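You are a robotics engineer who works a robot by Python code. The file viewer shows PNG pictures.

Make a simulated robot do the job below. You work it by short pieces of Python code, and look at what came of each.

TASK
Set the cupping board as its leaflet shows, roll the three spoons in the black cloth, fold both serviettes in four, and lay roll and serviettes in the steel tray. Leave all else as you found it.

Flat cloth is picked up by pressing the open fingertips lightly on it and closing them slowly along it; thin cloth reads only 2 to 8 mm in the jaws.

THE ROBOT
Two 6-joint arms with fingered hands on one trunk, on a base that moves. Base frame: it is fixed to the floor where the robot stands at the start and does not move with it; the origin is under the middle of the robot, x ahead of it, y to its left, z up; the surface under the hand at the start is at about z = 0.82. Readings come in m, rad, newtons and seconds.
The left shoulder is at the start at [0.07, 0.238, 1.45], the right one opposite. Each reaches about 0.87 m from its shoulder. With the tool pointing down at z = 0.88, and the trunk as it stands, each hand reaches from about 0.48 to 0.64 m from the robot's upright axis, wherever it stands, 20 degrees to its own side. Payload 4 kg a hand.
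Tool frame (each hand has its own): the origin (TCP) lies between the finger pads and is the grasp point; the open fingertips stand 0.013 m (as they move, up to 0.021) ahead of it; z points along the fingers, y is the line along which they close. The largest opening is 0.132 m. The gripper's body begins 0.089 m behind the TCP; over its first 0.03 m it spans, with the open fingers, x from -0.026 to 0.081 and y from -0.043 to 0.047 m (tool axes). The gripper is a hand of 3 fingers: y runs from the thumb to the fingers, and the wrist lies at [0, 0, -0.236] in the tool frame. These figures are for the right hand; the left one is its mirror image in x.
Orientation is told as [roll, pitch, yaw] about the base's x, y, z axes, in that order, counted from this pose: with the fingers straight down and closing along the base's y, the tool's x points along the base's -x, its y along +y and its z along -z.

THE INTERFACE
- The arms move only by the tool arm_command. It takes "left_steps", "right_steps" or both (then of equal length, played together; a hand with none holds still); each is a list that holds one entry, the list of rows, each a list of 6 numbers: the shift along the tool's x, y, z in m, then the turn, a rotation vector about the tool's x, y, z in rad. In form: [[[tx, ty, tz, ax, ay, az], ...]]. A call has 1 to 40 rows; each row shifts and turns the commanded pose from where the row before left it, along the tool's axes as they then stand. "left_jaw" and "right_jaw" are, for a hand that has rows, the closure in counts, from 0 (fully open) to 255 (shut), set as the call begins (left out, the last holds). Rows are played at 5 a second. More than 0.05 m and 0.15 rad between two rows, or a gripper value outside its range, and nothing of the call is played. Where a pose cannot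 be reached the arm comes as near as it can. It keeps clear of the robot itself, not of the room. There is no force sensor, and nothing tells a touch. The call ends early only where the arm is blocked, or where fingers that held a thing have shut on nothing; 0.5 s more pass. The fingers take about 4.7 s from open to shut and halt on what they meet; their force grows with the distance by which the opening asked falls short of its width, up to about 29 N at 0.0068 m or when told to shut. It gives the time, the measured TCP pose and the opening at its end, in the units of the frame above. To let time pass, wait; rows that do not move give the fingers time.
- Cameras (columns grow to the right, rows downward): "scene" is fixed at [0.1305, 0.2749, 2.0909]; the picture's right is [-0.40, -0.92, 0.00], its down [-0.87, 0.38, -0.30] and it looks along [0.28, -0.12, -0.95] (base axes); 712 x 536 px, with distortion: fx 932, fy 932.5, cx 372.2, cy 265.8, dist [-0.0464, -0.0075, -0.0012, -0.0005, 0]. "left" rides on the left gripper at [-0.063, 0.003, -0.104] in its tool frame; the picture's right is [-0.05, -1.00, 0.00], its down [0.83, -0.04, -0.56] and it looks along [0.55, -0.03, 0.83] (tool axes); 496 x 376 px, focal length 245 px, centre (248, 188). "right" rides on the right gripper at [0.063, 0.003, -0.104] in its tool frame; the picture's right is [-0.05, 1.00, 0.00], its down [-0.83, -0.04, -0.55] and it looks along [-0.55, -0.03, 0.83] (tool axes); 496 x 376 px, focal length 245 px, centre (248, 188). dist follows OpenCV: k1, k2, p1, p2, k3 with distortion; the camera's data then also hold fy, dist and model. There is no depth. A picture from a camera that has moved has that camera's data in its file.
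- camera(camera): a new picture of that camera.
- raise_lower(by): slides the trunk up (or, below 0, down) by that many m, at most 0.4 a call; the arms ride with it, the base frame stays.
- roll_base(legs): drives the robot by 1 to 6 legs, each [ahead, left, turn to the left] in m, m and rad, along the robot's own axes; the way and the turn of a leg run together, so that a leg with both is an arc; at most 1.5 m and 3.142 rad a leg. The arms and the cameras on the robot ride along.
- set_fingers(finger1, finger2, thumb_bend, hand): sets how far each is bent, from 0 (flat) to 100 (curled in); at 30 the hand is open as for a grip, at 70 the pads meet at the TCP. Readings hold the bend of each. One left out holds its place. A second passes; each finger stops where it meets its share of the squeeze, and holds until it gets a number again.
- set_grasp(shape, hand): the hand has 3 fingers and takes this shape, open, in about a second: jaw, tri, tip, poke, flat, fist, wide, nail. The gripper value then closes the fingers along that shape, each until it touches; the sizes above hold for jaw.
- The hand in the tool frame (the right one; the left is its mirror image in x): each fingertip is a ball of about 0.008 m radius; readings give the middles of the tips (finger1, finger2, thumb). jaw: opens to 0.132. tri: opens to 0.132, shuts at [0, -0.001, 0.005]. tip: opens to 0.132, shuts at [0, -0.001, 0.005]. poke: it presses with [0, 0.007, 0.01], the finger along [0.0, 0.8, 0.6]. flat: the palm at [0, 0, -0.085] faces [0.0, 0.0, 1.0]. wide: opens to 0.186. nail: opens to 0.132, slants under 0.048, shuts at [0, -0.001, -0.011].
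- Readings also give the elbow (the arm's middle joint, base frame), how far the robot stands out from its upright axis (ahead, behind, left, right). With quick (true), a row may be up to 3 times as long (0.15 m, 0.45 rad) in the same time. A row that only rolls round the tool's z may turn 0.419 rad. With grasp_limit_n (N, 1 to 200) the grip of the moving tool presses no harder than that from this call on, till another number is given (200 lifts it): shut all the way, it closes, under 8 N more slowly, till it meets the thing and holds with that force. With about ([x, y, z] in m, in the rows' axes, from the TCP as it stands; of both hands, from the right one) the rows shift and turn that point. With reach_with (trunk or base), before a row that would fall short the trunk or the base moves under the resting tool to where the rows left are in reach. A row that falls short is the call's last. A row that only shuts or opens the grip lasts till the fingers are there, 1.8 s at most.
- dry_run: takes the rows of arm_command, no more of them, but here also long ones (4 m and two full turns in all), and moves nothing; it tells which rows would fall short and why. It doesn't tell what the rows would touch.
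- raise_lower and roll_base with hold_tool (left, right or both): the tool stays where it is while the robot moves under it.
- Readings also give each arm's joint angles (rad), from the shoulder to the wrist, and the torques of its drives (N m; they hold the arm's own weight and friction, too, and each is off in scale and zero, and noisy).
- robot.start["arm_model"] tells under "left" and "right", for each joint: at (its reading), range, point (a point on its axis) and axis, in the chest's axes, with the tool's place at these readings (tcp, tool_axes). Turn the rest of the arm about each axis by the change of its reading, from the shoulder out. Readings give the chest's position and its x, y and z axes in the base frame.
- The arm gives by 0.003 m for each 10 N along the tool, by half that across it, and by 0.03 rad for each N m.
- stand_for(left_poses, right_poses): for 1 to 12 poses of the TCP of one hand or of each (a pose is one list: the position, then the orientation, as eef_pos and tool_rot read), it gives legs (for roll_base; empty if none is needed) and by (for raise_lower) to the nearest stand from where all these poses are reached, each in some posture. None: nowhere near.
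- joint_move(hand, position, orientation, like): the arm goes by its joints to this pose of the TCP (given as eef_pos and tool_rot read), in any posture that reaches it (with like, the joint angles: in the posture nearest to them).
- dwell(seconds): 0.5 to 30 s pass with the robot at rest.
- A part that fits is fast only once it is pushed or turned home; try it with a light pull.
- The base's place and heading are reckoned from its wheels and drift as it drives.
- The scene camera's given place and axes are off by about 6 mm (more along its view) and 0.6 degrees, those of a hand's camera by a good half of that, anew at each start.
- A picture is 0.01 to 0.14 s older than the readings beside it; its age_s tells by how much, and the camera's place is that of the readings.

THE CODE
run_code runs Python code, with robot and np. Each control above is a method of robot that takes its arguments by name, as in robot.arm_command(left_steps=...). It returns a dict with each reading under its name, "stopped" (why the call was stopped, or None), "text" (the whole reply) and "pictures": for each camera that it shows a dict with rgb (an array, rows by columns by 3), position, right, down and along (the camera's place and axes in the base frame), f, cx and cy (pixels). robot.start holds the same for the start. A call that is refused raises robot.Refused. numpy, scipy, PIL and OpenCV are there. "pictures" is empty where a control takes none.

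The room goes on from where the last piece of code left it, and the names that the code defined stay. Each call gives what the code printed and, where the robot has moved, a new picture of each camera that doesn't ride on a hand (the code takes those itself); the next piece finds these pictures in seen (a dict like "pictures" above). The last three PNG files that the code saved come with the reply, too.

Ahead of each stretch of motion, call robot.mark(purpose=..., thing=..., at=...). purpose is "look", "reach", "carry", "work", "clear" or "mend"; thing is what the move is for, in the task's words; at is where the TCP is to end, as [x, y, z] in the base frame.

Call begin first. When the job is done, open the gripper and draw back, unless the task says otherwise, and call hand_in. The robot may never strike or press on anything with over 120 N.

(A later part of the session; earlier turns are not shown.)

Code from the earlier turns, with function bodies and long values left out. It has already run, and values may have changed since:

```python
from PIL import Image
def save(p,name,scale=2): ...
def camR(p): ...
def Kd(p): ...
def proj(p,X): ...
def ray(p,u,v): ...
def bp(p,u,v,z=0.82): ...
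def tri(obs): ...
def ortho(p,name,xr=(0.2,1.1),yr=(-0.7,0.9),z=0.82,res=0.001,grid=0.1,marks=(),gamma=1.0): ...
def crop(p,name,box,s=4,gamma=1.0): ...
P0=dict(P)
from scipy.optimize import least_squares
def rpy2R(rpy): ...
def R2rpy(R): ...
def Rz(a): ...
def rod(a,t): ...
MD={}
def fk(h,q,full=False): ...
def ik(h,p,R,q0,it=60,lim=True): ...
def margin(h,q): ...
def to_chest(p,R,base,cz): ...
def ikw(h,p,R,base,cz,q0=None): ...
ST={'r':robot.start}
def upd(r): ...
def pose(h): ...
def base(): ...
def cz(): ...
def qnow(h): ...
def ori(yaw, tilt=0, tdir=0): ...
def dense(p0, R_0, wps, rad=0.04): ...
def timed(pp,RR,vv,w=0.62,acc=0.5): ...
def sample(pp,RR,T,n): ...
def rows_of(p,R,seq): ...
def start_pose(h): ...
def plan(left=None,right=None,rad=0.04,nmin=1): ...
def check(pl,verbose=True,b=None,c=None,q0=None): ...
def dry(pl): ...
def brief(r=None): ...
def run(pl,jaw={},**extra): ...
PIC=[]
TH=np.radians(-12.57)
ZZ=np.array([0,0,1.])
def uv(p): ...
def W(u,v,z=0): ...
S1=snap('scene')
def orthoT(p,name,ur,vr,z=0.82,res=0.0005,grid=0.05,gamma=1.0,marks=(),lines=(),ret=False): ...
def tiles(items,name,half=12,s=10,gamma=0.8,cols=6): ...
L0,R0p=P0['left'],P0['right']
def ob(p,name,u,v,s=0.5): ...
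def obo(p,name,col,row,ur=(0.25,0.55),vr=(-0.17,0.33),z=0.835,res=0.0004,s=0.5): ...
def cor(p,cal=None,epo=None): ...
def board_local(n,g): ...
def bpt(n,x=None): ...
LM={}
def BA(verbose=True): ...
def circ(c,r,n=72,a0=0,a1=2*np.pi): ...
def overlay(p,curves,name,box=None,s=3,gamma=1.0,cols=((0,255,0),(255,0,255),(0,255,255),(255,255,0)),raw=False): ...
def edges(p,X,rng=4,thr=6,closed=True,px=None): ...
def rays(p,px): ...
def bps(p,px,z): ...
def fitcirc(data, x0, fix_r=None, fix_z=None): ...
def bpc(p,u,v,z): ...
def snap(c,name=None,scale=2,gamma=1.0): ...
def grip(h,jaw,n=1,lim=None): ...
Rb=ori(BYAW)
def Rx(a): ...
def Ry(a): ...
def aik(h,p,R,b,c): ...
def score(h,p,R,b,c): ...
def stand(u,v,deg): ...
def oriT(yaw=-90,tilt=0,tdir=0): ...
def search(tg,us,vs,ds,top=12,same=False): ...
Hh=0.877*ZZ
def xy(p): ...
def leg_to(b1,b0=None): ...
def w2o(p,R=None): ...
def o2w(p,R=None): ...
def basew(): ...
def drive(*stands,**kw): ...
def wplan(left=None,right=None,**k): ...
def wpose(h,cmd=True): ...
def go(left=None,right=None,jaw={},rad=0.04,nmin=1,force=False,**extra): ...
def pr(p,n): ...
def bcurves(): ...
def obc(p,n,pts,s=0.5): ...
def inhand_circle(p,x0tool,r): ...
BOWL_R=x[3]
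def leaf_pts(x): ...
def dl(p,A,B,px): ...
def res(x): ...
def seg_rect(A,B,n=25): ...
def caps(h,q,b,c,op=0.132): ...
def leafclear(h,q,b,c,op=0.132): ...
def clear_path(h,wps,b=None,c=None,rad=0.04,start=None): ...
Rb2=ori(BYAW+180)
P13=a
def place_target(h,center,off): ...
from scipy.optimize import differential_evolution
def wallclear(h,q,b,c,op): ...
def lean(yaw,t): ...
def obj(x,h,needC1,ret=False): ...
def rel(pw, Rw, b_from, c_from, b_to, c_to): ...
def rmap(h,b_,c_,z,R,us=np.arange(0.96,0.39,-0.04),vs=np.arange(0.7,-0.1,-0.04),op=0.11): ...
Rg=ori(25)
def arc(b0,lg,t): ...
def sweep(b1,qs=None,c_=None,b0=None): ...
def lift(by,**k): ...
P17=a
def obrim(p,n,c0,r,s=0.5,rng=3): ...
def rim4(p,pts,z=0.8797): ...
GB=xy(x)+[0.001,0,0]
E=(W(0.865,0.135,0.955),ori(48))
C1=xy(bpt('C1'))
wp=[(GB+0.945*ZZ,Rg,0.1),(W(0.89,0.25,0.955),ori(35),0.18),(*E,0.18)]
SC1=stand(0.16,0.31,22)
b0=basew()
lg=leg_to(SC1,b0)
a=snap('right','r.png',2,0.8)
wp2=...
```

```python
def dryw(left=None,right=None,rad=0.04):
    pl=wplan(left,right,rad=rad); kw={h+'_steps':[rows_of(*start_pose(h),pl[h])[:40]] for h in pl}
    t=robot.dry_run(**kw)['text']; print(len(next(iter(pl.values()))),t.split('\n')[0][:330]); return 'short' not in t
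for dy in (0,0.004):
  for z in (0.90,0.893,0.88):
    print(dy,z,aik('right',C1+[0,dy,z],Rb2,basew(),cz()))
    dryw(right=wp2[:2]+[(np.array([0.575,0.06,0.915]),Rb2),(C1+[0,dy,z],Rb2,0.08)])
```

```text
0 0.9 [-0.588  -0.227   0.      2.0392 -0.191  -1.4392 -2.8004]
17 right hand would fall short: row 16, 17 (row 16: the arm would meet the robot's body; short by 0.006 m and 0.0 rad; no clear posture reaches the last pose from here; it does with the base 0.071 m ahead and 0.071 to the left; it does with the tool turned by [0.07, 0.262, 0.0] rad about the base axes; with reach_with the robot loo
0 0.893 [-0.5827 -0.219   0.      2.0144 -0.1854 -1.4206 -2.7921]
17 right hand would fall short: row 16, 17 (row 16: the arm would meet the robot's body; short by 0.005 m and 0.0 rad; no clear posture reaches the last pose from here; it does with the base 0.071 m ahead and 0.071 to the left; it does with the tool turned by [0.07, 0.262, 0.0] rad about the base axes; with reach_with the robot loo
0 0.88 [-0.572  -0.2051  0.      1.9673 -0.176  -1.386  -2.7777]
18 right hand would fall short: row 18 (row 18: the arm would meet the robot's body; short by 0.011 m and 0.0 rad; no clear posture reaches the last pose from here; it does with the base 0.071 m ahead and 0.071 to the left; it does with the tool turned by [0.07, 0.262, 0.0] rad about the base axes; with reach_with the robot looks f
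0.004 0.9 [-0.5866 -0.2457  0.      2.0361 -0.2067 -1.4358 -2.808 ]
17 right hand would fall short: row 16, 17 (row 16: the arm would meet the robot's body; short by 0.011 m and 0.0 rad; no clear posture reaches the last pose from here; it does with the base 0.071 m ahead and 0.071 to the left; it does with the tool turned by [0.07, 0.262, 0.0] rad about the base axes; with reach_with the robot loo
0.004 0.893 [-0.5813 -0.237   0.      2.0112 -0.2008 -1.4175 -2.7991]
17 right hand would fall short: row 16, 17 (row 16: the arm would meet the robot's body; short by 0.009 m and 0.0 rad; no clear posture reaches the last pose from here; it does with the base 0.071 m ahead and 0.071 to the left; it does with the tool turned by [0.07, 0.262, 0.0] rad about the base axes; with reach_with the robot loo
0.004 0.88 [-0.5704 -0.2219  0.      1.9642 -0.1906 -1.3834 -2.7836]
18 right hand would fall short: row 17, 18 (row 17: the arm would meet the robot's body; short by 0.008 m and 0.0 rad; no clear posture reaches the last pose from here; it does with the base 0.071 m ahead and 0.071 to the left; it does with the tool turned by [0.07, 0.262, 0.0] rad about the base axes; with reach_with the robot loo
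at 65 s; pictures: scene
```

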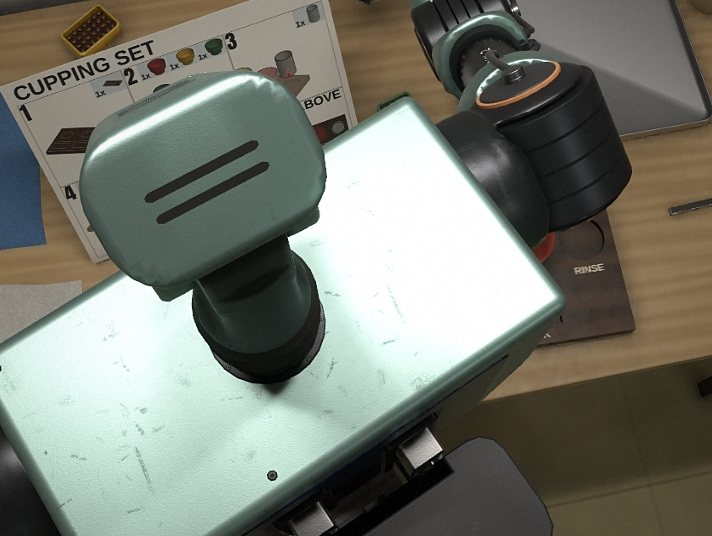

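```python
import time
def dry_rel(h,prel,yawrel=-20):
    b=base(); Q=Rz(b[2]); p=Q@np.array([prel[0],prel[1],0])+[b[0],b[1],cz()+prel[2]]; R=Q@ori(yawrel)
    t=robot.dry_run(**{h+'_steps':[rows_of(*start_pose(h),[(p,R)])]})['text'].split('\n')[0]
    return t,aik(h,p,R,b,cz())
t0=time.time()
for x_ in (0.2,0.3,0.4,0.5):
    for dz in (-0.52,-0.58,-0.65):
        last=None
        for y_ in np.arange(-0.24,-0.04,0.015):
            t,q=dry_rel('right',(x_,y_,dz))
            if 'short' in t: break
            last=(round(y_,3),q[[0,1,3]].round(2))
        print(x_,dz,last,t[28:100])
print(time.time()-t0, ST['r']['clock'])
```

```text
0.2 -0.52 (np.float64(-0.225), array([-0.71, -0.1 ,  2.31]))  row 1 (row 1: the arm would meet the robot's body; short by 0.012 m and
0.2 -0.58 (np.float64(-0.21), array([-0.68, -0.15,  2.1 ]))  row 1 (row 1: the arm would meet the robot's body; short by 0.023 m and
0.2 -0.65 (np.float64(-0.195), array([-0.61, -0.16,  1.83]))  row 1 (row 1: the arm would meet the robot's body; short by 0.026 m and
0.3 -0.52 (np.float64(-0.21), array([-0.37, -0.15,  2.11]))  row 1 (row 1: the arm would meet the robot's body; short by 0.014 m and
0.3 -0.58 (np.float64(-0.195), array([-0.37, -0.18,  1.91]))  row 1 (row 1: the arm would meet the robot's body; short by 0.02 m and 
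0.3 -0.65 (np.float64(-0.18), array([-0.32, -0.18,  1.64]))  row 1 (row 1: the arm would meet the robot's body; short by 0.022 m and
0.4 -0.52 (np.float64(-0.195), array([-0.05, -0.16,  1.82]))  row 1 (row 1: the arm would meet the robot's body; short by 0.009 m and
0.4 -0.58 (np.float64(-0.18), array([-0.05, -0.17,  1.63]))  row 1 (row 1: the arm would meet the robot's body; short by 0.016 m and
0.4 -0.65 (np.float64(-0.165), array([-0.  , -0.17,  1.35]))  row 1 (row 1: the arm would meet the robot's body; short by 0.016 m and
0.5 -0.52 (np.float64(-0.18), array([ 0.27, -0.15,  1.43]))  row 1 (row 1: the arm would meet the robot's body; short by 0.006 m and
0.5 -0.58 (np.float64(-0.165), array([ 0.28, -0.16,  1.22]))  row 1 (row 1: the arm would meet the robot's body; short by 0.012 m and
0.5 -0.65 (np.float64(-0.135), array([ 0.38, -0.19,  0.83]))  row 1 (row 1: the arm would meet the robot's body; short by 0.017 m and
5.858965635299683 65.0
at 65 s; pictures: scene
```

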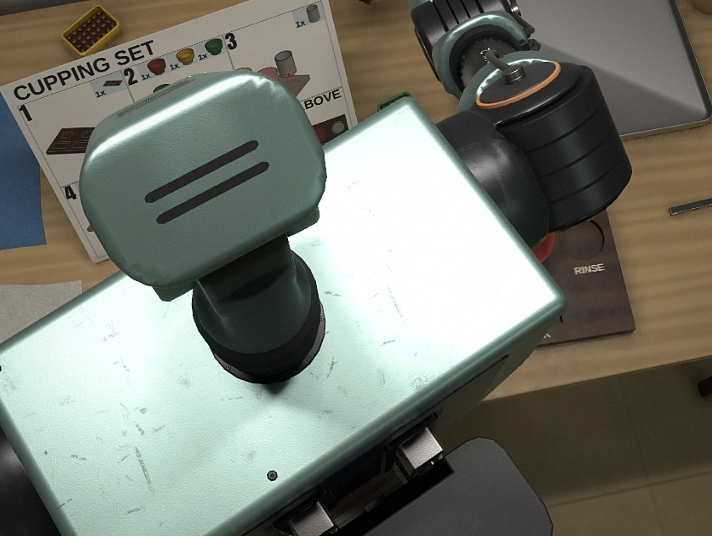

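```python
for h in MD: MD[h]['rg'][1,0]=-0.175
SC1=stand(0.14,0.345,23.6)
ph,Rh=rel(C1+0.958*ZZ,Rb2,SC1,cz(),basew(),cz()); print(uv(ph))
wp2=[(np.array([0.80,-0.075,0.958]),ori(60)),(np.array([0.62,-0.07,0.958]),Rb2),(ph,Rh,0.18)]
clear_path('right',wp2)
go(right=wp2,rad=0.05)
drive(SC1)
a=snap('right')
overlay(a,bcurves(),'a.png',None,3,0.6)
tiles([(a,*pr(a,n),n) for n in ('R2FL','R2NL','R1NR','R1FR','R1FL','BFL','kFR','kFL','kNR','kNL','lJ','lI') if np.isfinite(pr(a,n)).all()],'t.png',half=15,s=8,gamma=0.6)
```

```text
[0.4809 0.18  ]
right rows 13 min margin 0.19 leaflet clearance (0.055, 'f1', array([ 0.831, -0.064,  0.957]))
  right at [0.5129 0.0783 0.9584] err mm [-0.3 -0.4  0.4] deg 0.21 open 0.0763 bend [47.0, 48.0, 46.0] cz 1.4816
legs [[-0.008  0.048 -0.001]] stopped None now [0.1383 0.3469] deg 23.6 ep 4 t 70.1
pic right 24
at 70 s; pictures: scene, a.png, t.png
```

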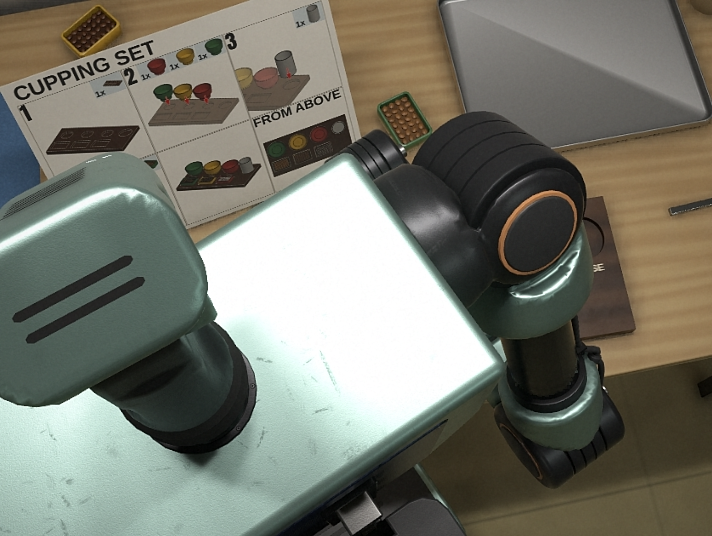

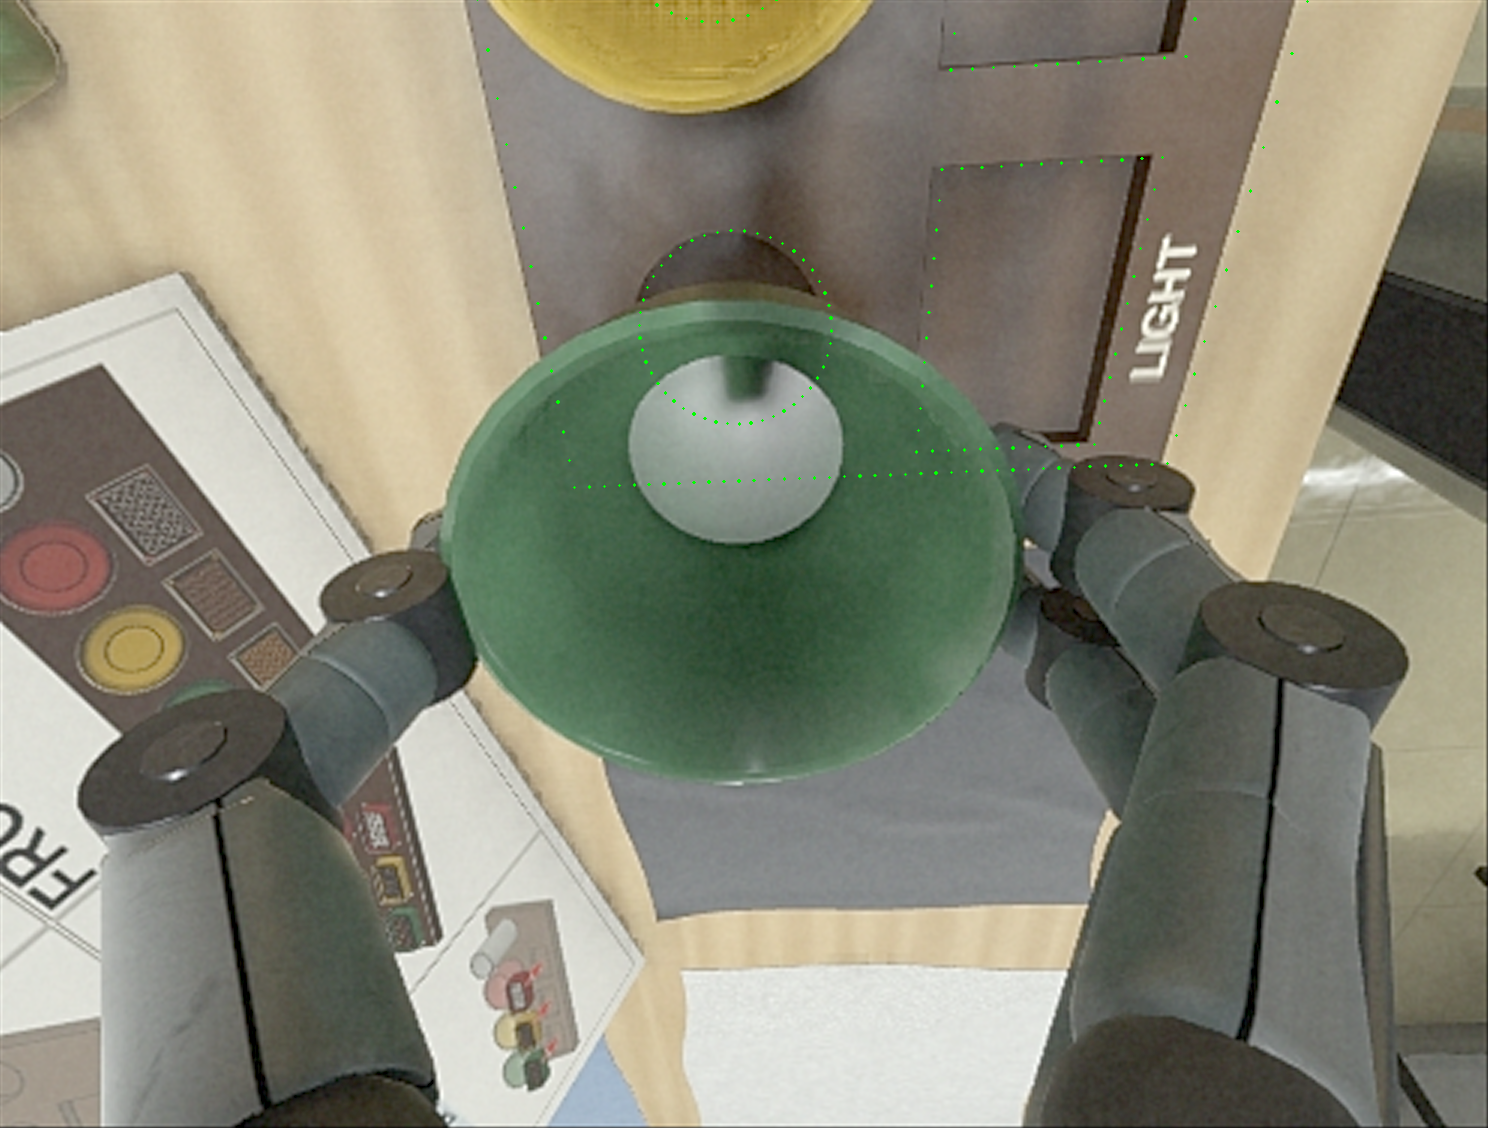

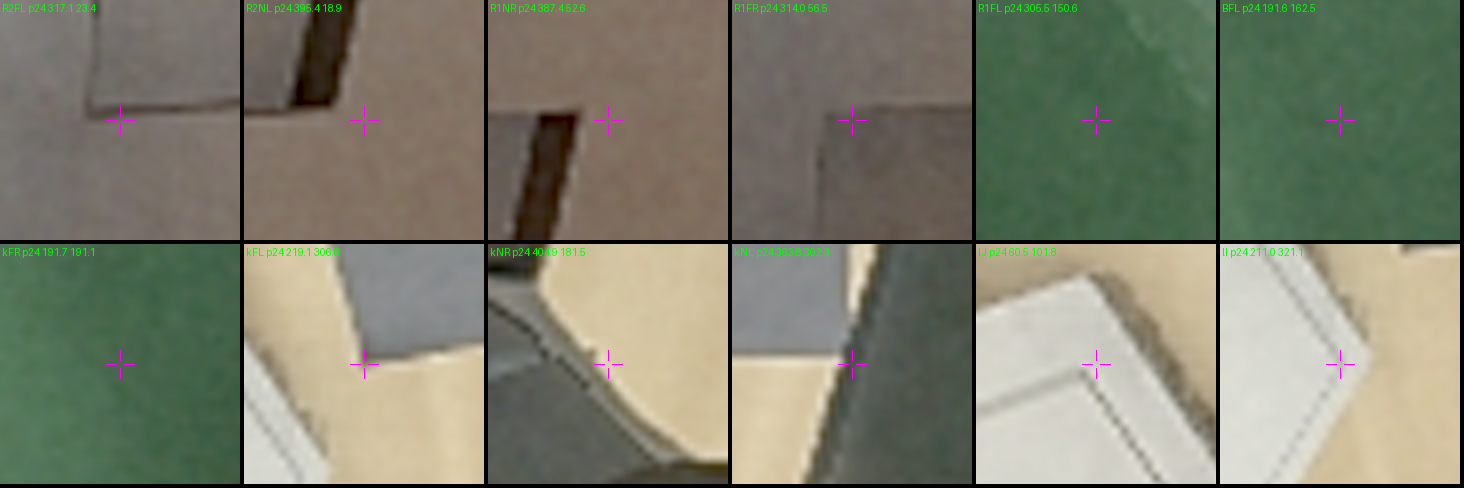

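```python
def obt(p,n,x,y,k,s=8,half=15,cols=6,sig=0.5):
    sz=2*half*s; c0=pr(p,n); ob(p,n,c0[0]+(x-(k%cols)*(sz+4)-sz//2)/s,c0[1]+(y-(k//cols)*(sz+4)-sz//2)/s,sig)
for n,x,y,k in [('R2FL',88,117,0),('R2NL',334,106,1),('R1NR',580,110,2),('R1FR',823,111,3),('kFL',363,363,7),('lJ',1082,370,10),('lI',1339,360,11)]: obt(a,n,x,y,k)
ob(a,'R1NL',1089/3,441/3)
BA()
C1=xy(bpt('C1')); off=inhand_circle(a,[0,0,-0.011],BOWL_R); print(off)
t=place_target('right',C1,off); print(t-C1)
go(right=[(t+0.915*ZZ,Rb2,0.1),(t+0.9*ZZ,Rb2,0.05),(t+0.879*ZZ,Rb2,0.03)],rad=0.005)
b=snap('right'); print(inhand_circle(b,[0,0,-0.011],BOWL_R),C1)
overlay(b,bcurves(),'a.png',None,2,0.6)
```

```text
rms 0.43
scene [ 0.3 -1.8  1.8 -2.3 -3.8 -0. ] sd [3.3 3.8 1.5 2.9 2.4 0.9]
left [-1.4 -2.8 -0.3 -3.4  4.1 -1.2] sd [0.9 1.3 1.2 1.9 1.9 1.4]
right [ 1.2 -4.2 -4.5  2.1  0.4  2.3] sd [0.3 1.  1.4 1.3 1.1 1. ]
board [ 0.4074  0.0719 -0.0325  0.8407  0.8196  0.1053  0.0421  0.1504 -0.1554 -0.0449 -0.      0.0831  0.0583  0.4003  0.2001] sd [0.0003 0.0003 0.0009 0.0017 0.0018]
{1: array([-0.0029, -0.0027, -0.0023]), 2: array([-0.0023, -0.0056, -0.0063]), 3: array([-0.    , -0.    , -0.0091]), 4: array([-0.0045, -0.0032, -0.0122])}
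big [(6, 'sp1', array([-1.5, -0.7]))]
fit [0.4886 0.1198 0.9703 0.0447] inl 0.84
[ 0.0006 -0.0011 -0.011 ]
[-0.0009  0.0009  0.    ]
  right at [0.4986 0.1219 0.8796] err mm [ 1.1 -2.3  0.6] deg 0.03 open 0.0761 bend [47.0, 47.0, 47.0] cz 1.4817
pic right 25
fit [0.4923 0.1145 0.8909 0.0447] inl 0.77
[ 0.0006 -0.0007 -0.0113] [0.4916 0.1166 0.    ]
at 72 s; pictures: scene, a.png
```

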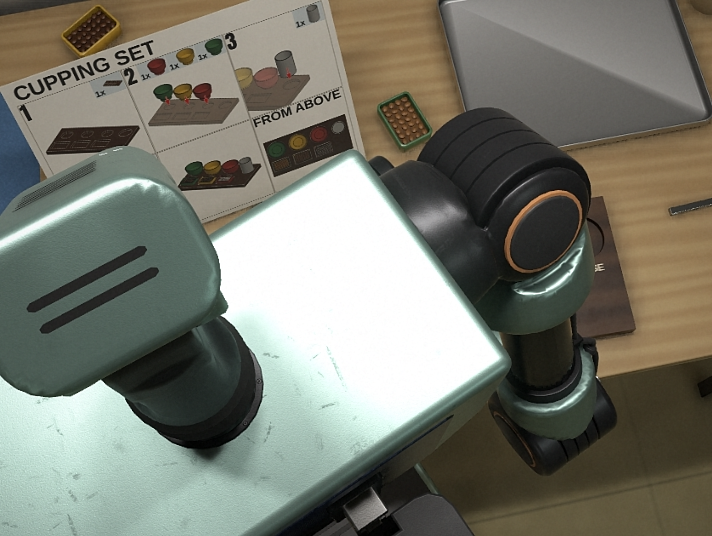

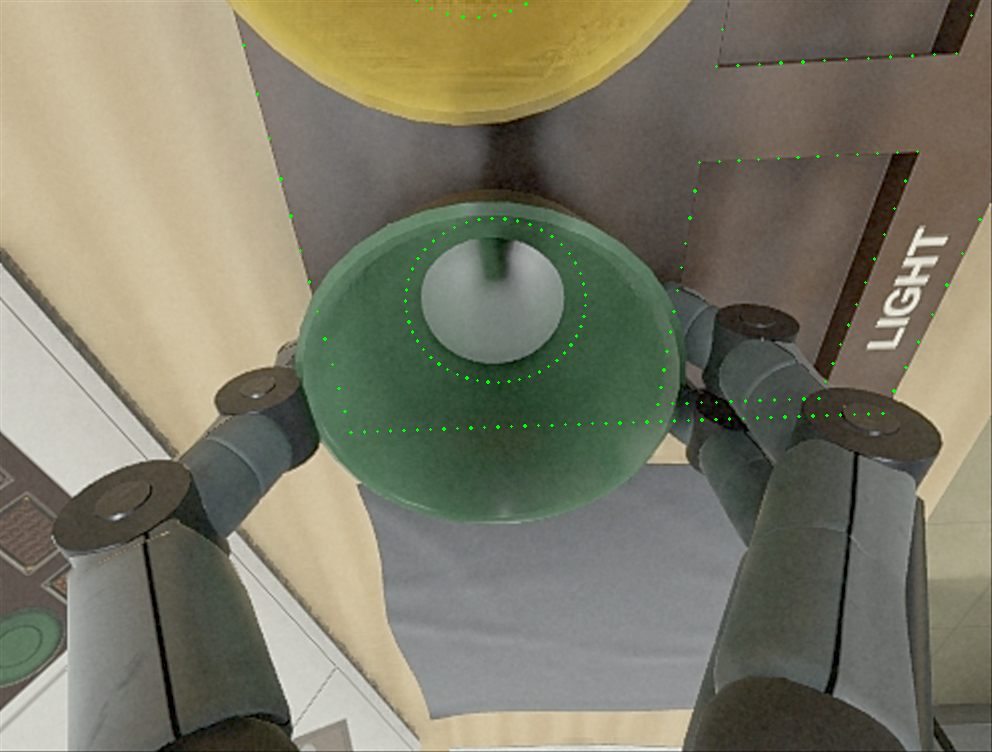

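```python
def tric(obs): return tri([(cor(p),u,v) for p,u,v in obs])
X,e=tric([(R0p,21.5,313),(PIC[1],487,229.5)]); print('cup rim',X,e,uv(X))
print('cup base',bpc(PIC[1],460,195,0.83))
overlay(R0p,[circ(X,0.03),circ([X[0],X[1],0.82],0.03)],'a.png',(0,240,80,340),8)
overlay(PIC[1],[circ(X,0.03),circ([X[0],X[1],0.82],0.03)],'b.png',(420,160,496,260),8)
overlay(S1,[circ(X,0.03),circ([X[0],X[1],0.82],0.03)],'c.png',(670,0,712,40),10)
print('spoon2',[uv(bpc(R0p,u,v,0.825)) for u,v in ((169,321),(233,327))],'spoon3 end',uv(bpc(R0p,156,319,0.825)))
print('spoon1',uv(LM['sp1']),uv(bpc(PIC[1],287,174,0.83)))
print('tray',[uv(bpc(S1,u,v,0.84)) for u,v in ((476,161),(711,118),(439,0))],uv(bpc(R0p,290,322,0.84)))
```

```text
cup rim [ 0.707  -0.5701  0.8983] [np.float64(0.0005), np.float64(0.0005)] [ 0.8142 -0.4025]
cup base [ 0.7075 -0.5607  0.83  ]
spoon2 [array([ 0.9444, -0.2046]), array([ 0.9459, -0.0678])] spoon3 end [ 0.9409 -0.2314]
spoon1 [ 0.4648 -0.2281] [ 0.472  -0.3632]
tray [array([0.5891, 0.0361]), array([ 0.5916, -0.3264]), array([0.8658, 0.0312])] [0.8774 0.039 ]
at 72 s; pictures: a.png, b.png, c.png
```

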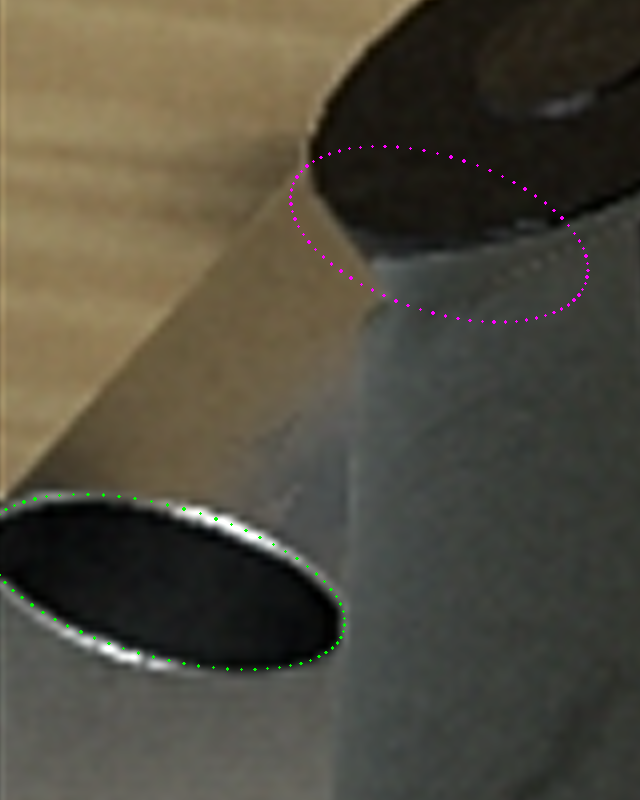

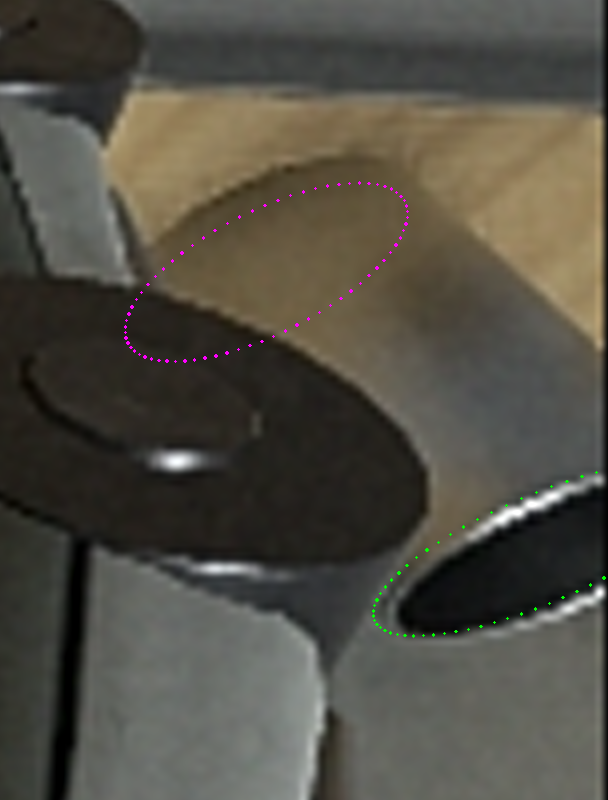

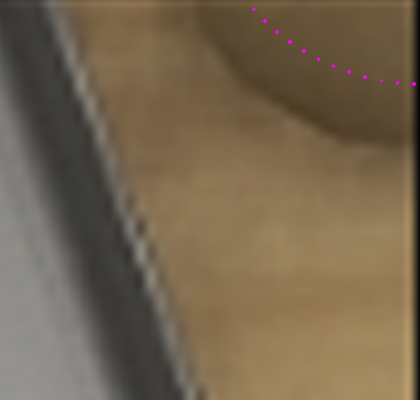

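```python
CUP=np.array([0.699,-0.564,0]); C4=xy(bpt('C4'))
def colclear(u,d): d=abs(np.radians(d)); return 0.246-(u-0.055*np.cos(d)+0.1*np.sin(d))
def srch(tg,us,vs,ds,czs,top=10):
    out=[]
    for u in us:
      for d in ds:
        if colclear(u,d)<0.03: continue
        for v in vs:
          b_=stand(u,v,d)
          for c_ in czs:
            m=9
            for h,p,R,dzs in tg:
                for dz in dzs:
                    m=min(m,score(h,p+dz*ZZ,R,b_,c_))
                    if m<0: break
                if m<0: break
            if m>=0: out.append((m,u,v,d,c_))
    out.sort(reverse=True); print(np.array(out[:top]).round(3)); return out
o=srch([('right',CUP+0.88*ZZ,Rb,(0,0.07)),('right',C4+0.892*ZZ,Rb,(0,0.05))],np.arange(0.1,0.23,0.02),np.arange(-0.15,0.3,0.02),range(-20,41,5),[1.4817],15)
```

```text
[[ 0.168  0.16  -0.01  40.     1.482]
 [ 0.16   0.2    0.05  35.     1.482]
 [ 0.15   0.2    0.03  35.     1.482]
 [ 0.148  0.22   0.07  25.     1.482]
 [ 0.137  0.2    0.05  30.     1.482]
 [ 0.114  0.18   0.01  35.     1.482]
 [ 0.111  0.18   0.03  40.     1.482]
 [ 0.098  0.18   0.03  35.     1.482]
 [ 0.097  0.18   0.01  40.     1.482]
 [ 0.089  0.18  -0.01  40.     1.482]
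 [ 0.085  0.16  -0.03  40.     1.482]
 [ 0.084  0.16  -0.01  35.     1.482]
 [ 0.075  0.14  -0.05  40.     1.482]
 [ 0.062  0.2    0.05  25.     1.482]
 [ 0.057  0.14  -0.03  40.     1.482]]
at 72 s; pictures: none, as the robot has not moved
```

```python
def rrect(x,n=10,rc=0.006):
    cx,cy,z,ang,a,b=x[:6]; pts=[]
    cs=[(1,1,0),(-1,1,90),(-1,-1,180),(1,-1,270)]
    for k,(sx,sy,a0) in enumerate(cs):
        c0=np.array([sx*(a/2-rc),sy*(b/2-rc)]); t=np.radians(a0+np.array([0,45,90]))
        arcp=c0+rc*np.c_[np.cos(t),np.sin(t)]; pts+=list(arcp)
        nx=cs[(k+1)%4]; c1=np.array([nx[0]*(a/2-rc),nx[1]*(b/2-rc)])+rc*np.array([np.cos(t[-1]),np.sin(t[-1])])
        pts+=list(np.linspace(arcp[-1],c1,n+2)[1:-1])
    P_=np.c_[np.array(pts),np.zeros(len(pts))]@Rz(ang).T
    return P_+[cx,cy,z]
def sd_rr(X,x,rc=0.006):
    l=np.abs((X-[x[0],x[1],x[2]])@Rz(x[3]))[:,:2]-[x[4]/2-rc,x[5]/2-rc]
    return np.linalg.norm(np.maximum(l,0),axis=1)+np.minimum(l.max(1),0)-rc
def fitrr(data,x0,fix={}):
    def res(x): return np.concatenate([sd_rr(bps(p,px,x[2]),x)/0.0005 for p,px in data]+[[(x[k]-v)/1e-5 for k,v in fix.items()]])
    s=least_squares(res,x0,loss='cauchy',x_scale=1e-3); print('rr',s.x,'deg %.1f'%np.degrees(s.x[3]),'inl',(np.abs(s.fun)<2).mean().round(2)); return s.x
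P9=PIC[9]
d9=np.array([(715,150),(713,200),(760,252),(850,237),(935,185),(962,110),(900,70),(780,95)])/2
ds=np.array([(380,115),(395,140),(412,147.5),(428,140),(428,123),(414,100),(398,93.5),(383,100)])
gd=fitrr([(P9,d9),(S1,ds)],[0.684,-0.023,0.845,0.05,0.078,0.053])
for _ in range(2): gd=fitrr([(p,edges(p,rrect(gd),1.6)) for p in (P9,P13,S1)],gd)
ims=[overlay(P9,[rrect(gd)],None,(340,20,496,140),4),overlay(P13,[rrect(gd)],None,(360,55,496,175),4),overlay(S1,[rrect(gd)],None,(370,85,440,155),6.85)]
def hcat(ims,name):
    o=Image.new('RGB',(sum(i.width for i in ims),max(i.height for i in ims))); x_=0
    for i in ims: o.paste(i,(x_,0)); x_+=i.width
    o.save(name)
hcat(ims,'a.png')
```

```text
rr [ 0.6835 -0.0241  0.8417  0.0782  0.0875  0.0566] deg 4.5 inl 0.81
rr [ 0.6836 -0.0243  0.8411  0.0846  0.0874  0.0572] deg 4.8 inl 0.77
rr [ 0.6834 -0.0249  0.8417  0.0954  0.0871  0.0555] deg 5.5 inl 0.78
at 72 s; pictures: a.png
```

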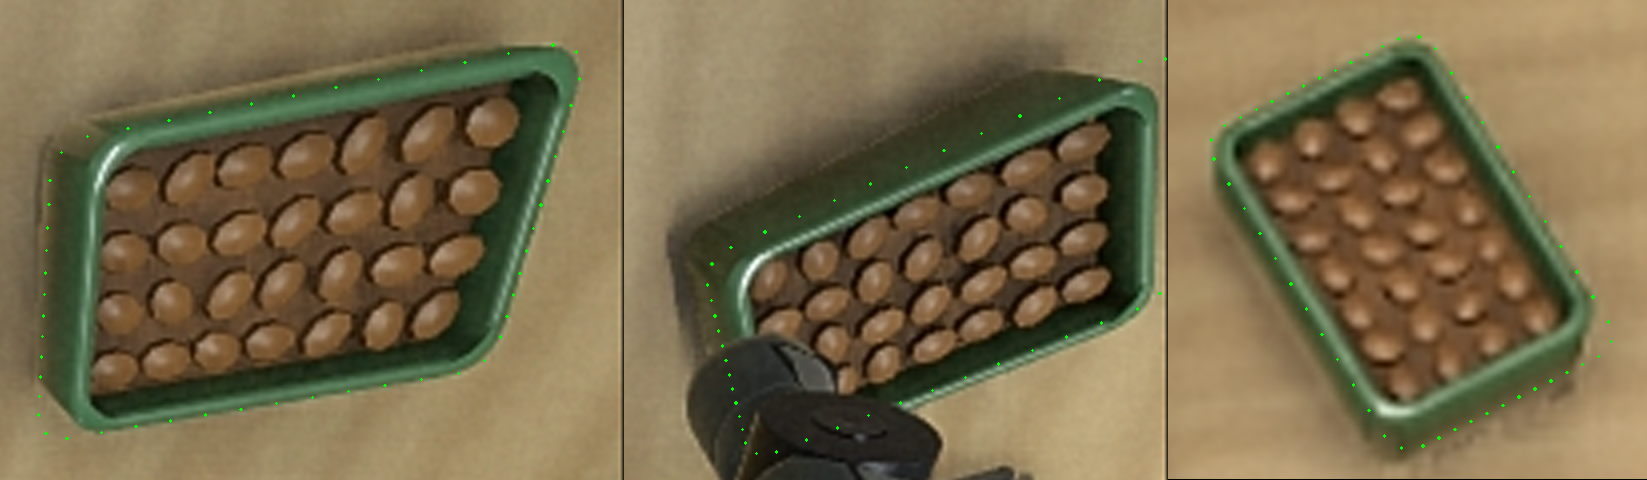

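```python
t1=lambda x,y:(P9,340+x/4,20+y/4); t2=lambda x,y:(P13,360+(x-624)/4,55+y/4); t3=lambda x,y:(S1,370+(x-1168)/6.85,85+y/6.85)
B={'NL':[t1(130,190),t2(1086,284),t3(1405,383)],'FL':[t1(490,122),t3(1267,163)],'FR':[t1(432,315),t2(768,280),t3(1400,95)],'NR':[t1(114,372),t2(1084,143),t3(1540,315)]}
Bp={k:tric(v) for k,v in B.items()}
for k in Bp: print(k,Bp[k])
Cn={'NL':[t1(88,135),t2(1158,305),t3(1378,428)],'FL':[t1(587,38),t3(1207,130)],'FR':[t1(490,362),t2(724,262),t3(1422,32)],'NR':[t1(72,440),t2(1160,72),t3(1598,318)]}
Cp={k:tric(v) for k,v in Cn.items()}
for k in Cp: print(k,Cp[k])
for D_ in (Bp,Cp):
    P_={k:v[0] for k,v in D_.items()}; cc=sum(P_.values())/4; dl_=(P_['FL']+P_['FR']-P_['NL']-P_['NR'])/2; ds_=(P_['FL']-P_['FR']+P_['NL']-P_['NR'])/2
    print(cc,np.linalg.norm(dl_),np.linalg.norm(ds_),np.degrees(np.arctan2(dl_[1],dl_[0])))
```

```text
NL (array([ 0.6533, -0.0104,  0.8403]), [np.float64(0.0002), np.float64(0.0002), np.float64(0.0003)])
FL (array([ 0.7138, -0.0046,  0.8395]), [np.float64(0.0002), np.float64(0.0002)])
FR (array([ 0.7163, -0.0376,  0.8399]), [np.float64(0.0006), np.float64(0.0002), np.float64(0.0007)])
NR (array([ 0.6564, -0.0434,  0.8407]), [np.float64(0.0002), np.float64(0.0001), np.float64(0.0001)])
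NL (array([ 0.6428, -0.0008,  0.8446]), [np.float64(0.0006), np.float64(0.0019), np.float64(0.002)])
FL (array([0.7253, 0.0056, 0.8403]), [np.float64(0.0012), np.float64(0.0012)])
FR (array([ 0.7266, -0.047 ,  0.8442]), [np.float64(0.0007), np.float64(0.0008), np.float64(0.0005)])
NR (array([ 0.6483, -0.0543,  0.8458]), [np.float64(0.0007), np.float64(0.0004), np.float64(0.0011)])
[ 0.6849 -0.024   0.8401] 0.060504538792300534 0.0331338129292086 5.480133548370098
[ 0.6857 -0.0241  0.8437] 0.08075794833550208 0.053275085160537194 4.846186941282186
at 72 s; pictures: none, as the robot has not moved
```

```python
def capsule_outline(p,A,B,r):
    q=cor(p); o=np.array(q['position']); out=[]
    for X in np.linspace(A,B,8 if np.linalg.norm(B-A)>0 else 1):
        d=(X-o)/np.linalg.norm(X-o); ax=(B-A) if np.linalg.norm(B-A)>0 else np.array([1.,0,0]); n=np.cross(d,ax); n/=np.linalg.norm(n); out+=[X+r*n,X-r*n]
    return np.array(out)
q0=np.array(robot.start['left_joint angles']); C_=caps('left',q0,np.array([-0.0021,-0.0003,-0.003]),1.4493)
overlay(P0['scene'],[capsule_outline(P0['scene'],*v) for v in C_.values()],'a.png',(190,30,470,460),2.6)
q0=np.array(robot.start['right_joint angles']); C_=caps('right',q0,np.array([-0.0021,-0.0003,-0.003]),1.4493)
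overlay(P0['scene'],[capsule_outline(P0['scene'],*v) for v in C_.values()],'b.png',(550,30,712,250),5)
rd=[]
for p,pts in ((P13,np.array([(587,712),(735,695),(762,829),(638,842)])/3),(P17,np.array([(503,424),(585,383),(637,470),(562,501)])/2)):
    X=bps(p,pts,0.845); print(X.mean(0),np.linalg.norm(X[1]-X[0]),np.linalg.norm(X[2]-X[1]),np.degrees(np.arctan2(*((X[2]+X[3]-X[0]-X[1])[1::-1]))))
```

```text
[0.9207 0.0555 0.845 ] 0.05692288353214747 0.08000017612416352 75.96545771514361
[0.9217 0.0549 0.845 ] 0.05439797163945497 0.07795542882719124 78.16642750276645
at 72 s; pictures: a.png, b.png
```

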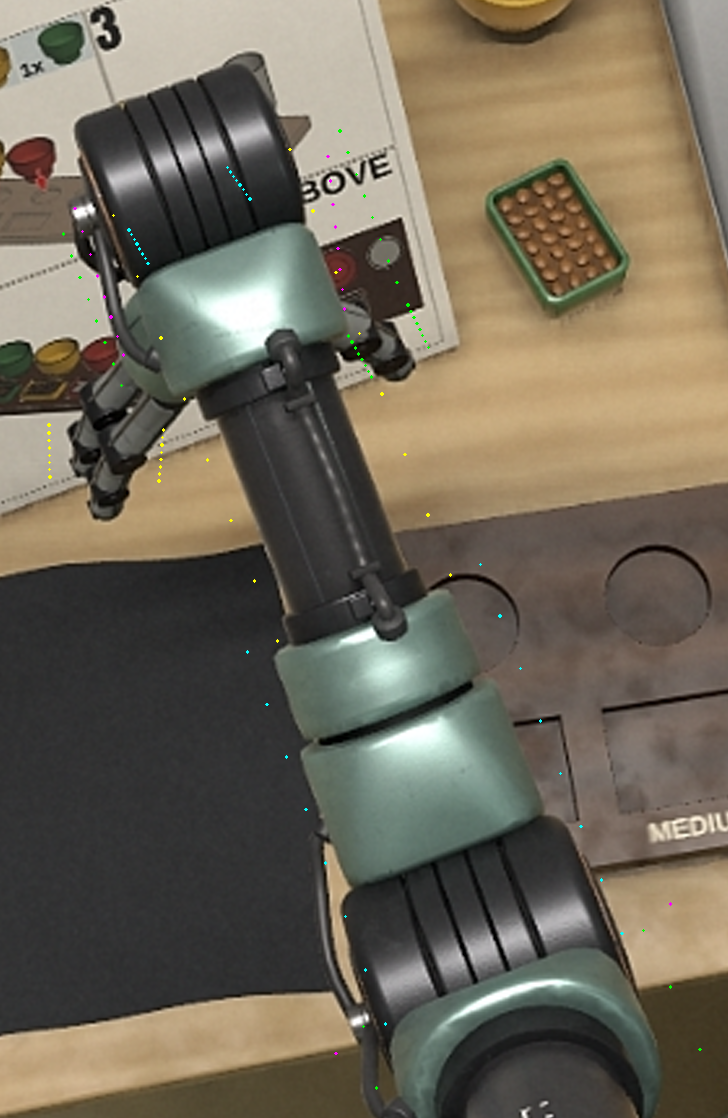

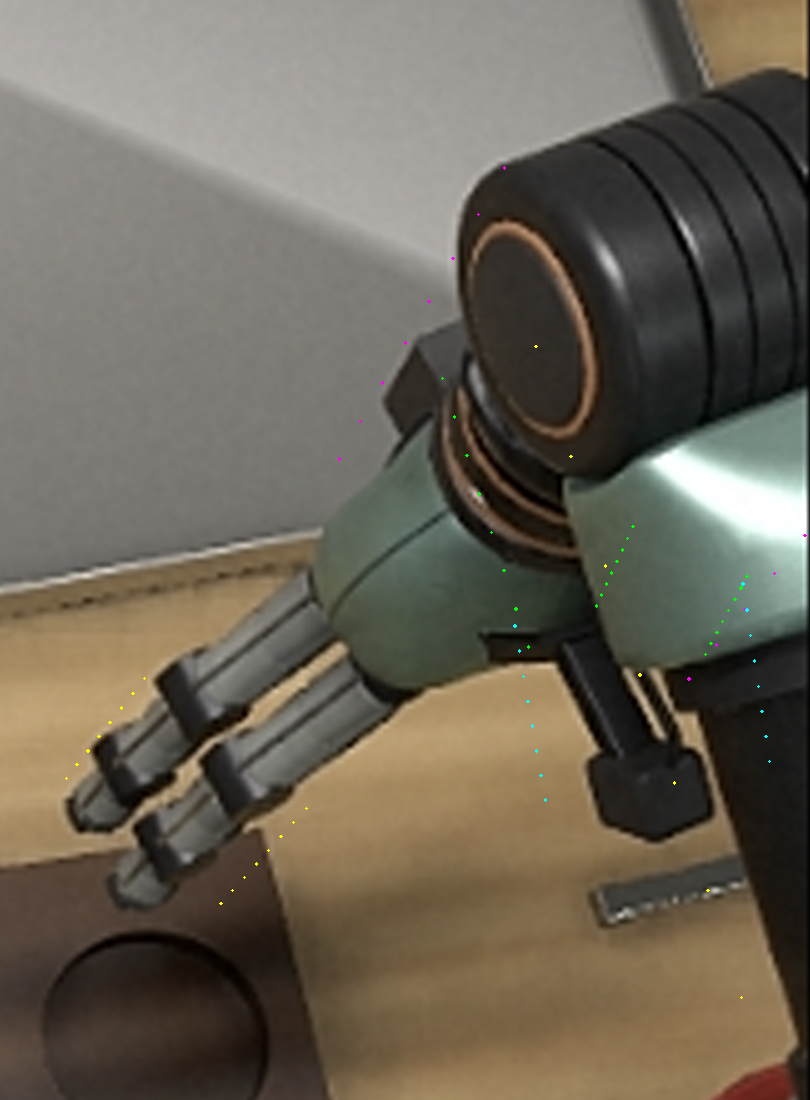

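```python
_caps=caps
def caps(h,q,b,c,op=0.132):
    C_=_caps(h,q,b,c,op); wr,e17,_=C_['fore1']; f=(e17-wr)/0.17; el=C_['elbow'][0]
    C_['fore1']=(wr,wr+0.2*f,0.028); C_['fore2']=(wr+0.21*f,el,0.046); C_['wrist']=(wr,wr+0.035*f,0.052); return C_
RD=np.array([0.921,0.055,0]); RDY=77-90
def obj(x,h,ret=False):
    u,v,d,c_,t,tx=x; b_=stand(u,v,d); R=ori(RDY if h=='right' else RDY+180)@Ry(np.radians(t))@Rx(np.radians(tx))
    col=colclear(u,d)-0.032
    qs=[aik(h,RD+z*ZZ,R,b_,c_) for z in (0.84,0.88)]
    if any(q is None for q in qs): return 1
    m=min(min(margin(h,q).min(),q[3]-0.35,1.4-q[1]) for q in qs)
    cl=min(leafclear(h,q,b_,c_,0.1) for q in qs); wl=wallclear(h,qs[0],b_,c_,0.1)
    if ret: return cl,wl,m,col,qs[0]
    return -min(cl[0],wl+0.02,0.07)+max(0,0.1-m)+max(0,-col)*3
for h,dr,tr,txr in (('right',(10,80),(-0.1,0.1),(-0.1,0.1)),('right',(10,80),(-15,15),(-0.1,0.1)),('right',(10,80),(-15,15),(-7,7)),('right',(10,45),(-15,15),(-7,7)),('left',(-80,-10),(-15,15),(-0.1,0.1))):
    s=differential_evolution(obj,[(0.08,0.23),(-0.2,0.6),dr,(1.22,1.49),tr,txr],args=(h,),maxiter=40,popsize=14,seed=1,polish=False,tol=1e-4)
    print(h,s.x,obj(s.x,h,True))
o=srch([('right',CUP+0.88*ZZ,Rb,(0,0.06)),('right',C4+0.892*ZZ,Rb,(0,0.04))],np.arange(0.1,0.23,0.02),np.arange(-0.15,0.3,0.02),range(-20,41,5),[1.40,1.42,1.44,1.46],10)
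```

```text
right [ 0.1338  0.0659 73.0041  1.221   0.0948 -0.0455] ((0.049, 'wrist'), np.float64(0.05018315090213626), np.float64(0.12437256984956502), np.float64(0.0006401189199738144), array([ 0.1033,  1.1758,  0.    ,  1.1933,  1.166 , -1.528 , -0.6365]))
right [ 0.1355  0.0835 72.1003  1.2222  3.774  -0.0465] ((0.055, 'fore1'), np.float64(0.035055652208142045), np.float64(0.14213579968926227), np.float64(0.00023380218536642183), array([ 0.1349,  1.1637,  0.    ,  1.1383,  1.1944, -1.5723, -0.7013]))
right [ 0.137   0.0581 71.041   1.2258  2.5919 -6.7771] ((0.06, 'wrist'), np.float64(0.04021098337960565), np.float64(0.1801104206733215), np.float64(0.0003030303258947098), array([ 0.1523,  1.1306,  0.    ,  1.1644,  1.2161, -1.4833, -0.6928]))
right [ 0.1819  0.3256 44.7991  1.2261  4.0828 -6.9831] ((0.053, 'fore1'), np.float64(0.034440914735708254), np.float64(0.3113111732231775), np.float64(0.0007002832975745721), array([ 0.1909,  0.9984,  0.    ,  1.3863,  1.1153, -1.6456, -0.9211]))
left [  0.1265   0.2279 -78.3969   1.3999  -3.8032   0.0636] ((0.047, 'fore1'), np.float64(0.035085534660078514), np.float64(0.10085789821980717), np.float64(0.0006049989558924995), array([-0.4468,  1.103 ,  0.    ,  0.638 ,  1.7179, -1.012 , -1.3028]))
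[[ 0.195  0.16   0.01  35.     1.46 ]
 [ 0.188  0.12  -0.03  40.     1.44 ]
 [ 0.18   0.1   -0.05  40.     1.42 ]
 [ 0.176  0.14  -0.03  40.     1.46 ]
 [ 0.174  0.18   0.03  35.     1.46 ]
 [ 0.167  0.2    0.05  30.     1.46 ]
 [ 0.162  0.14  -0.01  35.     1.44 ]
 [ 0.161  0.2    0.07  30.     1.46 ]
 [ 0.157  0.12  -0.05  40.     1.44 ]
 [ 0.157  0.22   0.09  25.     1.46 ]]
at 72 s; pictures: none, as the robot has not moved
```

```python
SCUP=stand(0.165,0.0,39); print(colclear(0.165,39))
Rc=ori(10)
print(aik('right',CUP+0.88*ZZ,Rc,SCUP,cz()),aik('right',CUP+0.96*ZZ,Rc,SCUP,cz()),aik('right',C4+0.94*ZZ,Rb2,SCUP,cz()),aik('right',C4+0.89*ZZ,Rb2,SCUP,cz()))
pr_=wpose('right')[0]
robot.mark(purpose='clear',thing='green bowl',at=list(xy(pr_)+0.965*ZZ))
grip('right',40,1)
go(right=[(xy(pr_)+0.93*ZZ,Rb2,0.12),(xy(pr_)+[0.005,-0.02,0.97],Rb2,0.15)],rad=0.02)
robot.mark(purpose='reach',thing='steel cup',at=list(CUP+0.88*ZZ))
drive(SCUP)
a=snap('right'); overlay(a,bcurves(),'a.png',None,3,0.6)
```

```text
0.06081098877514965
[-0.0272  0.9207  0.      0.606   1.1834 -1.031  -2.1492] [-0.4765  1.2212  0.      1.0398  1.5316 -0.9882 -1.8881] [-0.8307  0.031   0.      2.2797  0.0192 -1.447  -2.4091] [-0.7835  0.0228  0.      2.1009  0.0149 -1.3154 -2.4173]
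 grip right t 73.9 open 0.1109 bend [36.0, 36.0, 37.0] tips [[0.0117, 0.063, 0.0049], [-0.0125, 0.0627, 0.005], [0.0008, -0.0658, 0.0049]] None
  right at [0.5038 0.1012 0.9692] err mm [ 1.  -3.  -0.8] deg 0.14 open 0.1111 bend [36.0, 36.0, 36.0] cz 1.4816
legs [[-0.157 -0.315  0.275]] stopped None now [ 0.1673 -0.0054] deg 39.0 ep 5 t 78.3
pic right 26
at 78 s; pictures: scene, a.png
```

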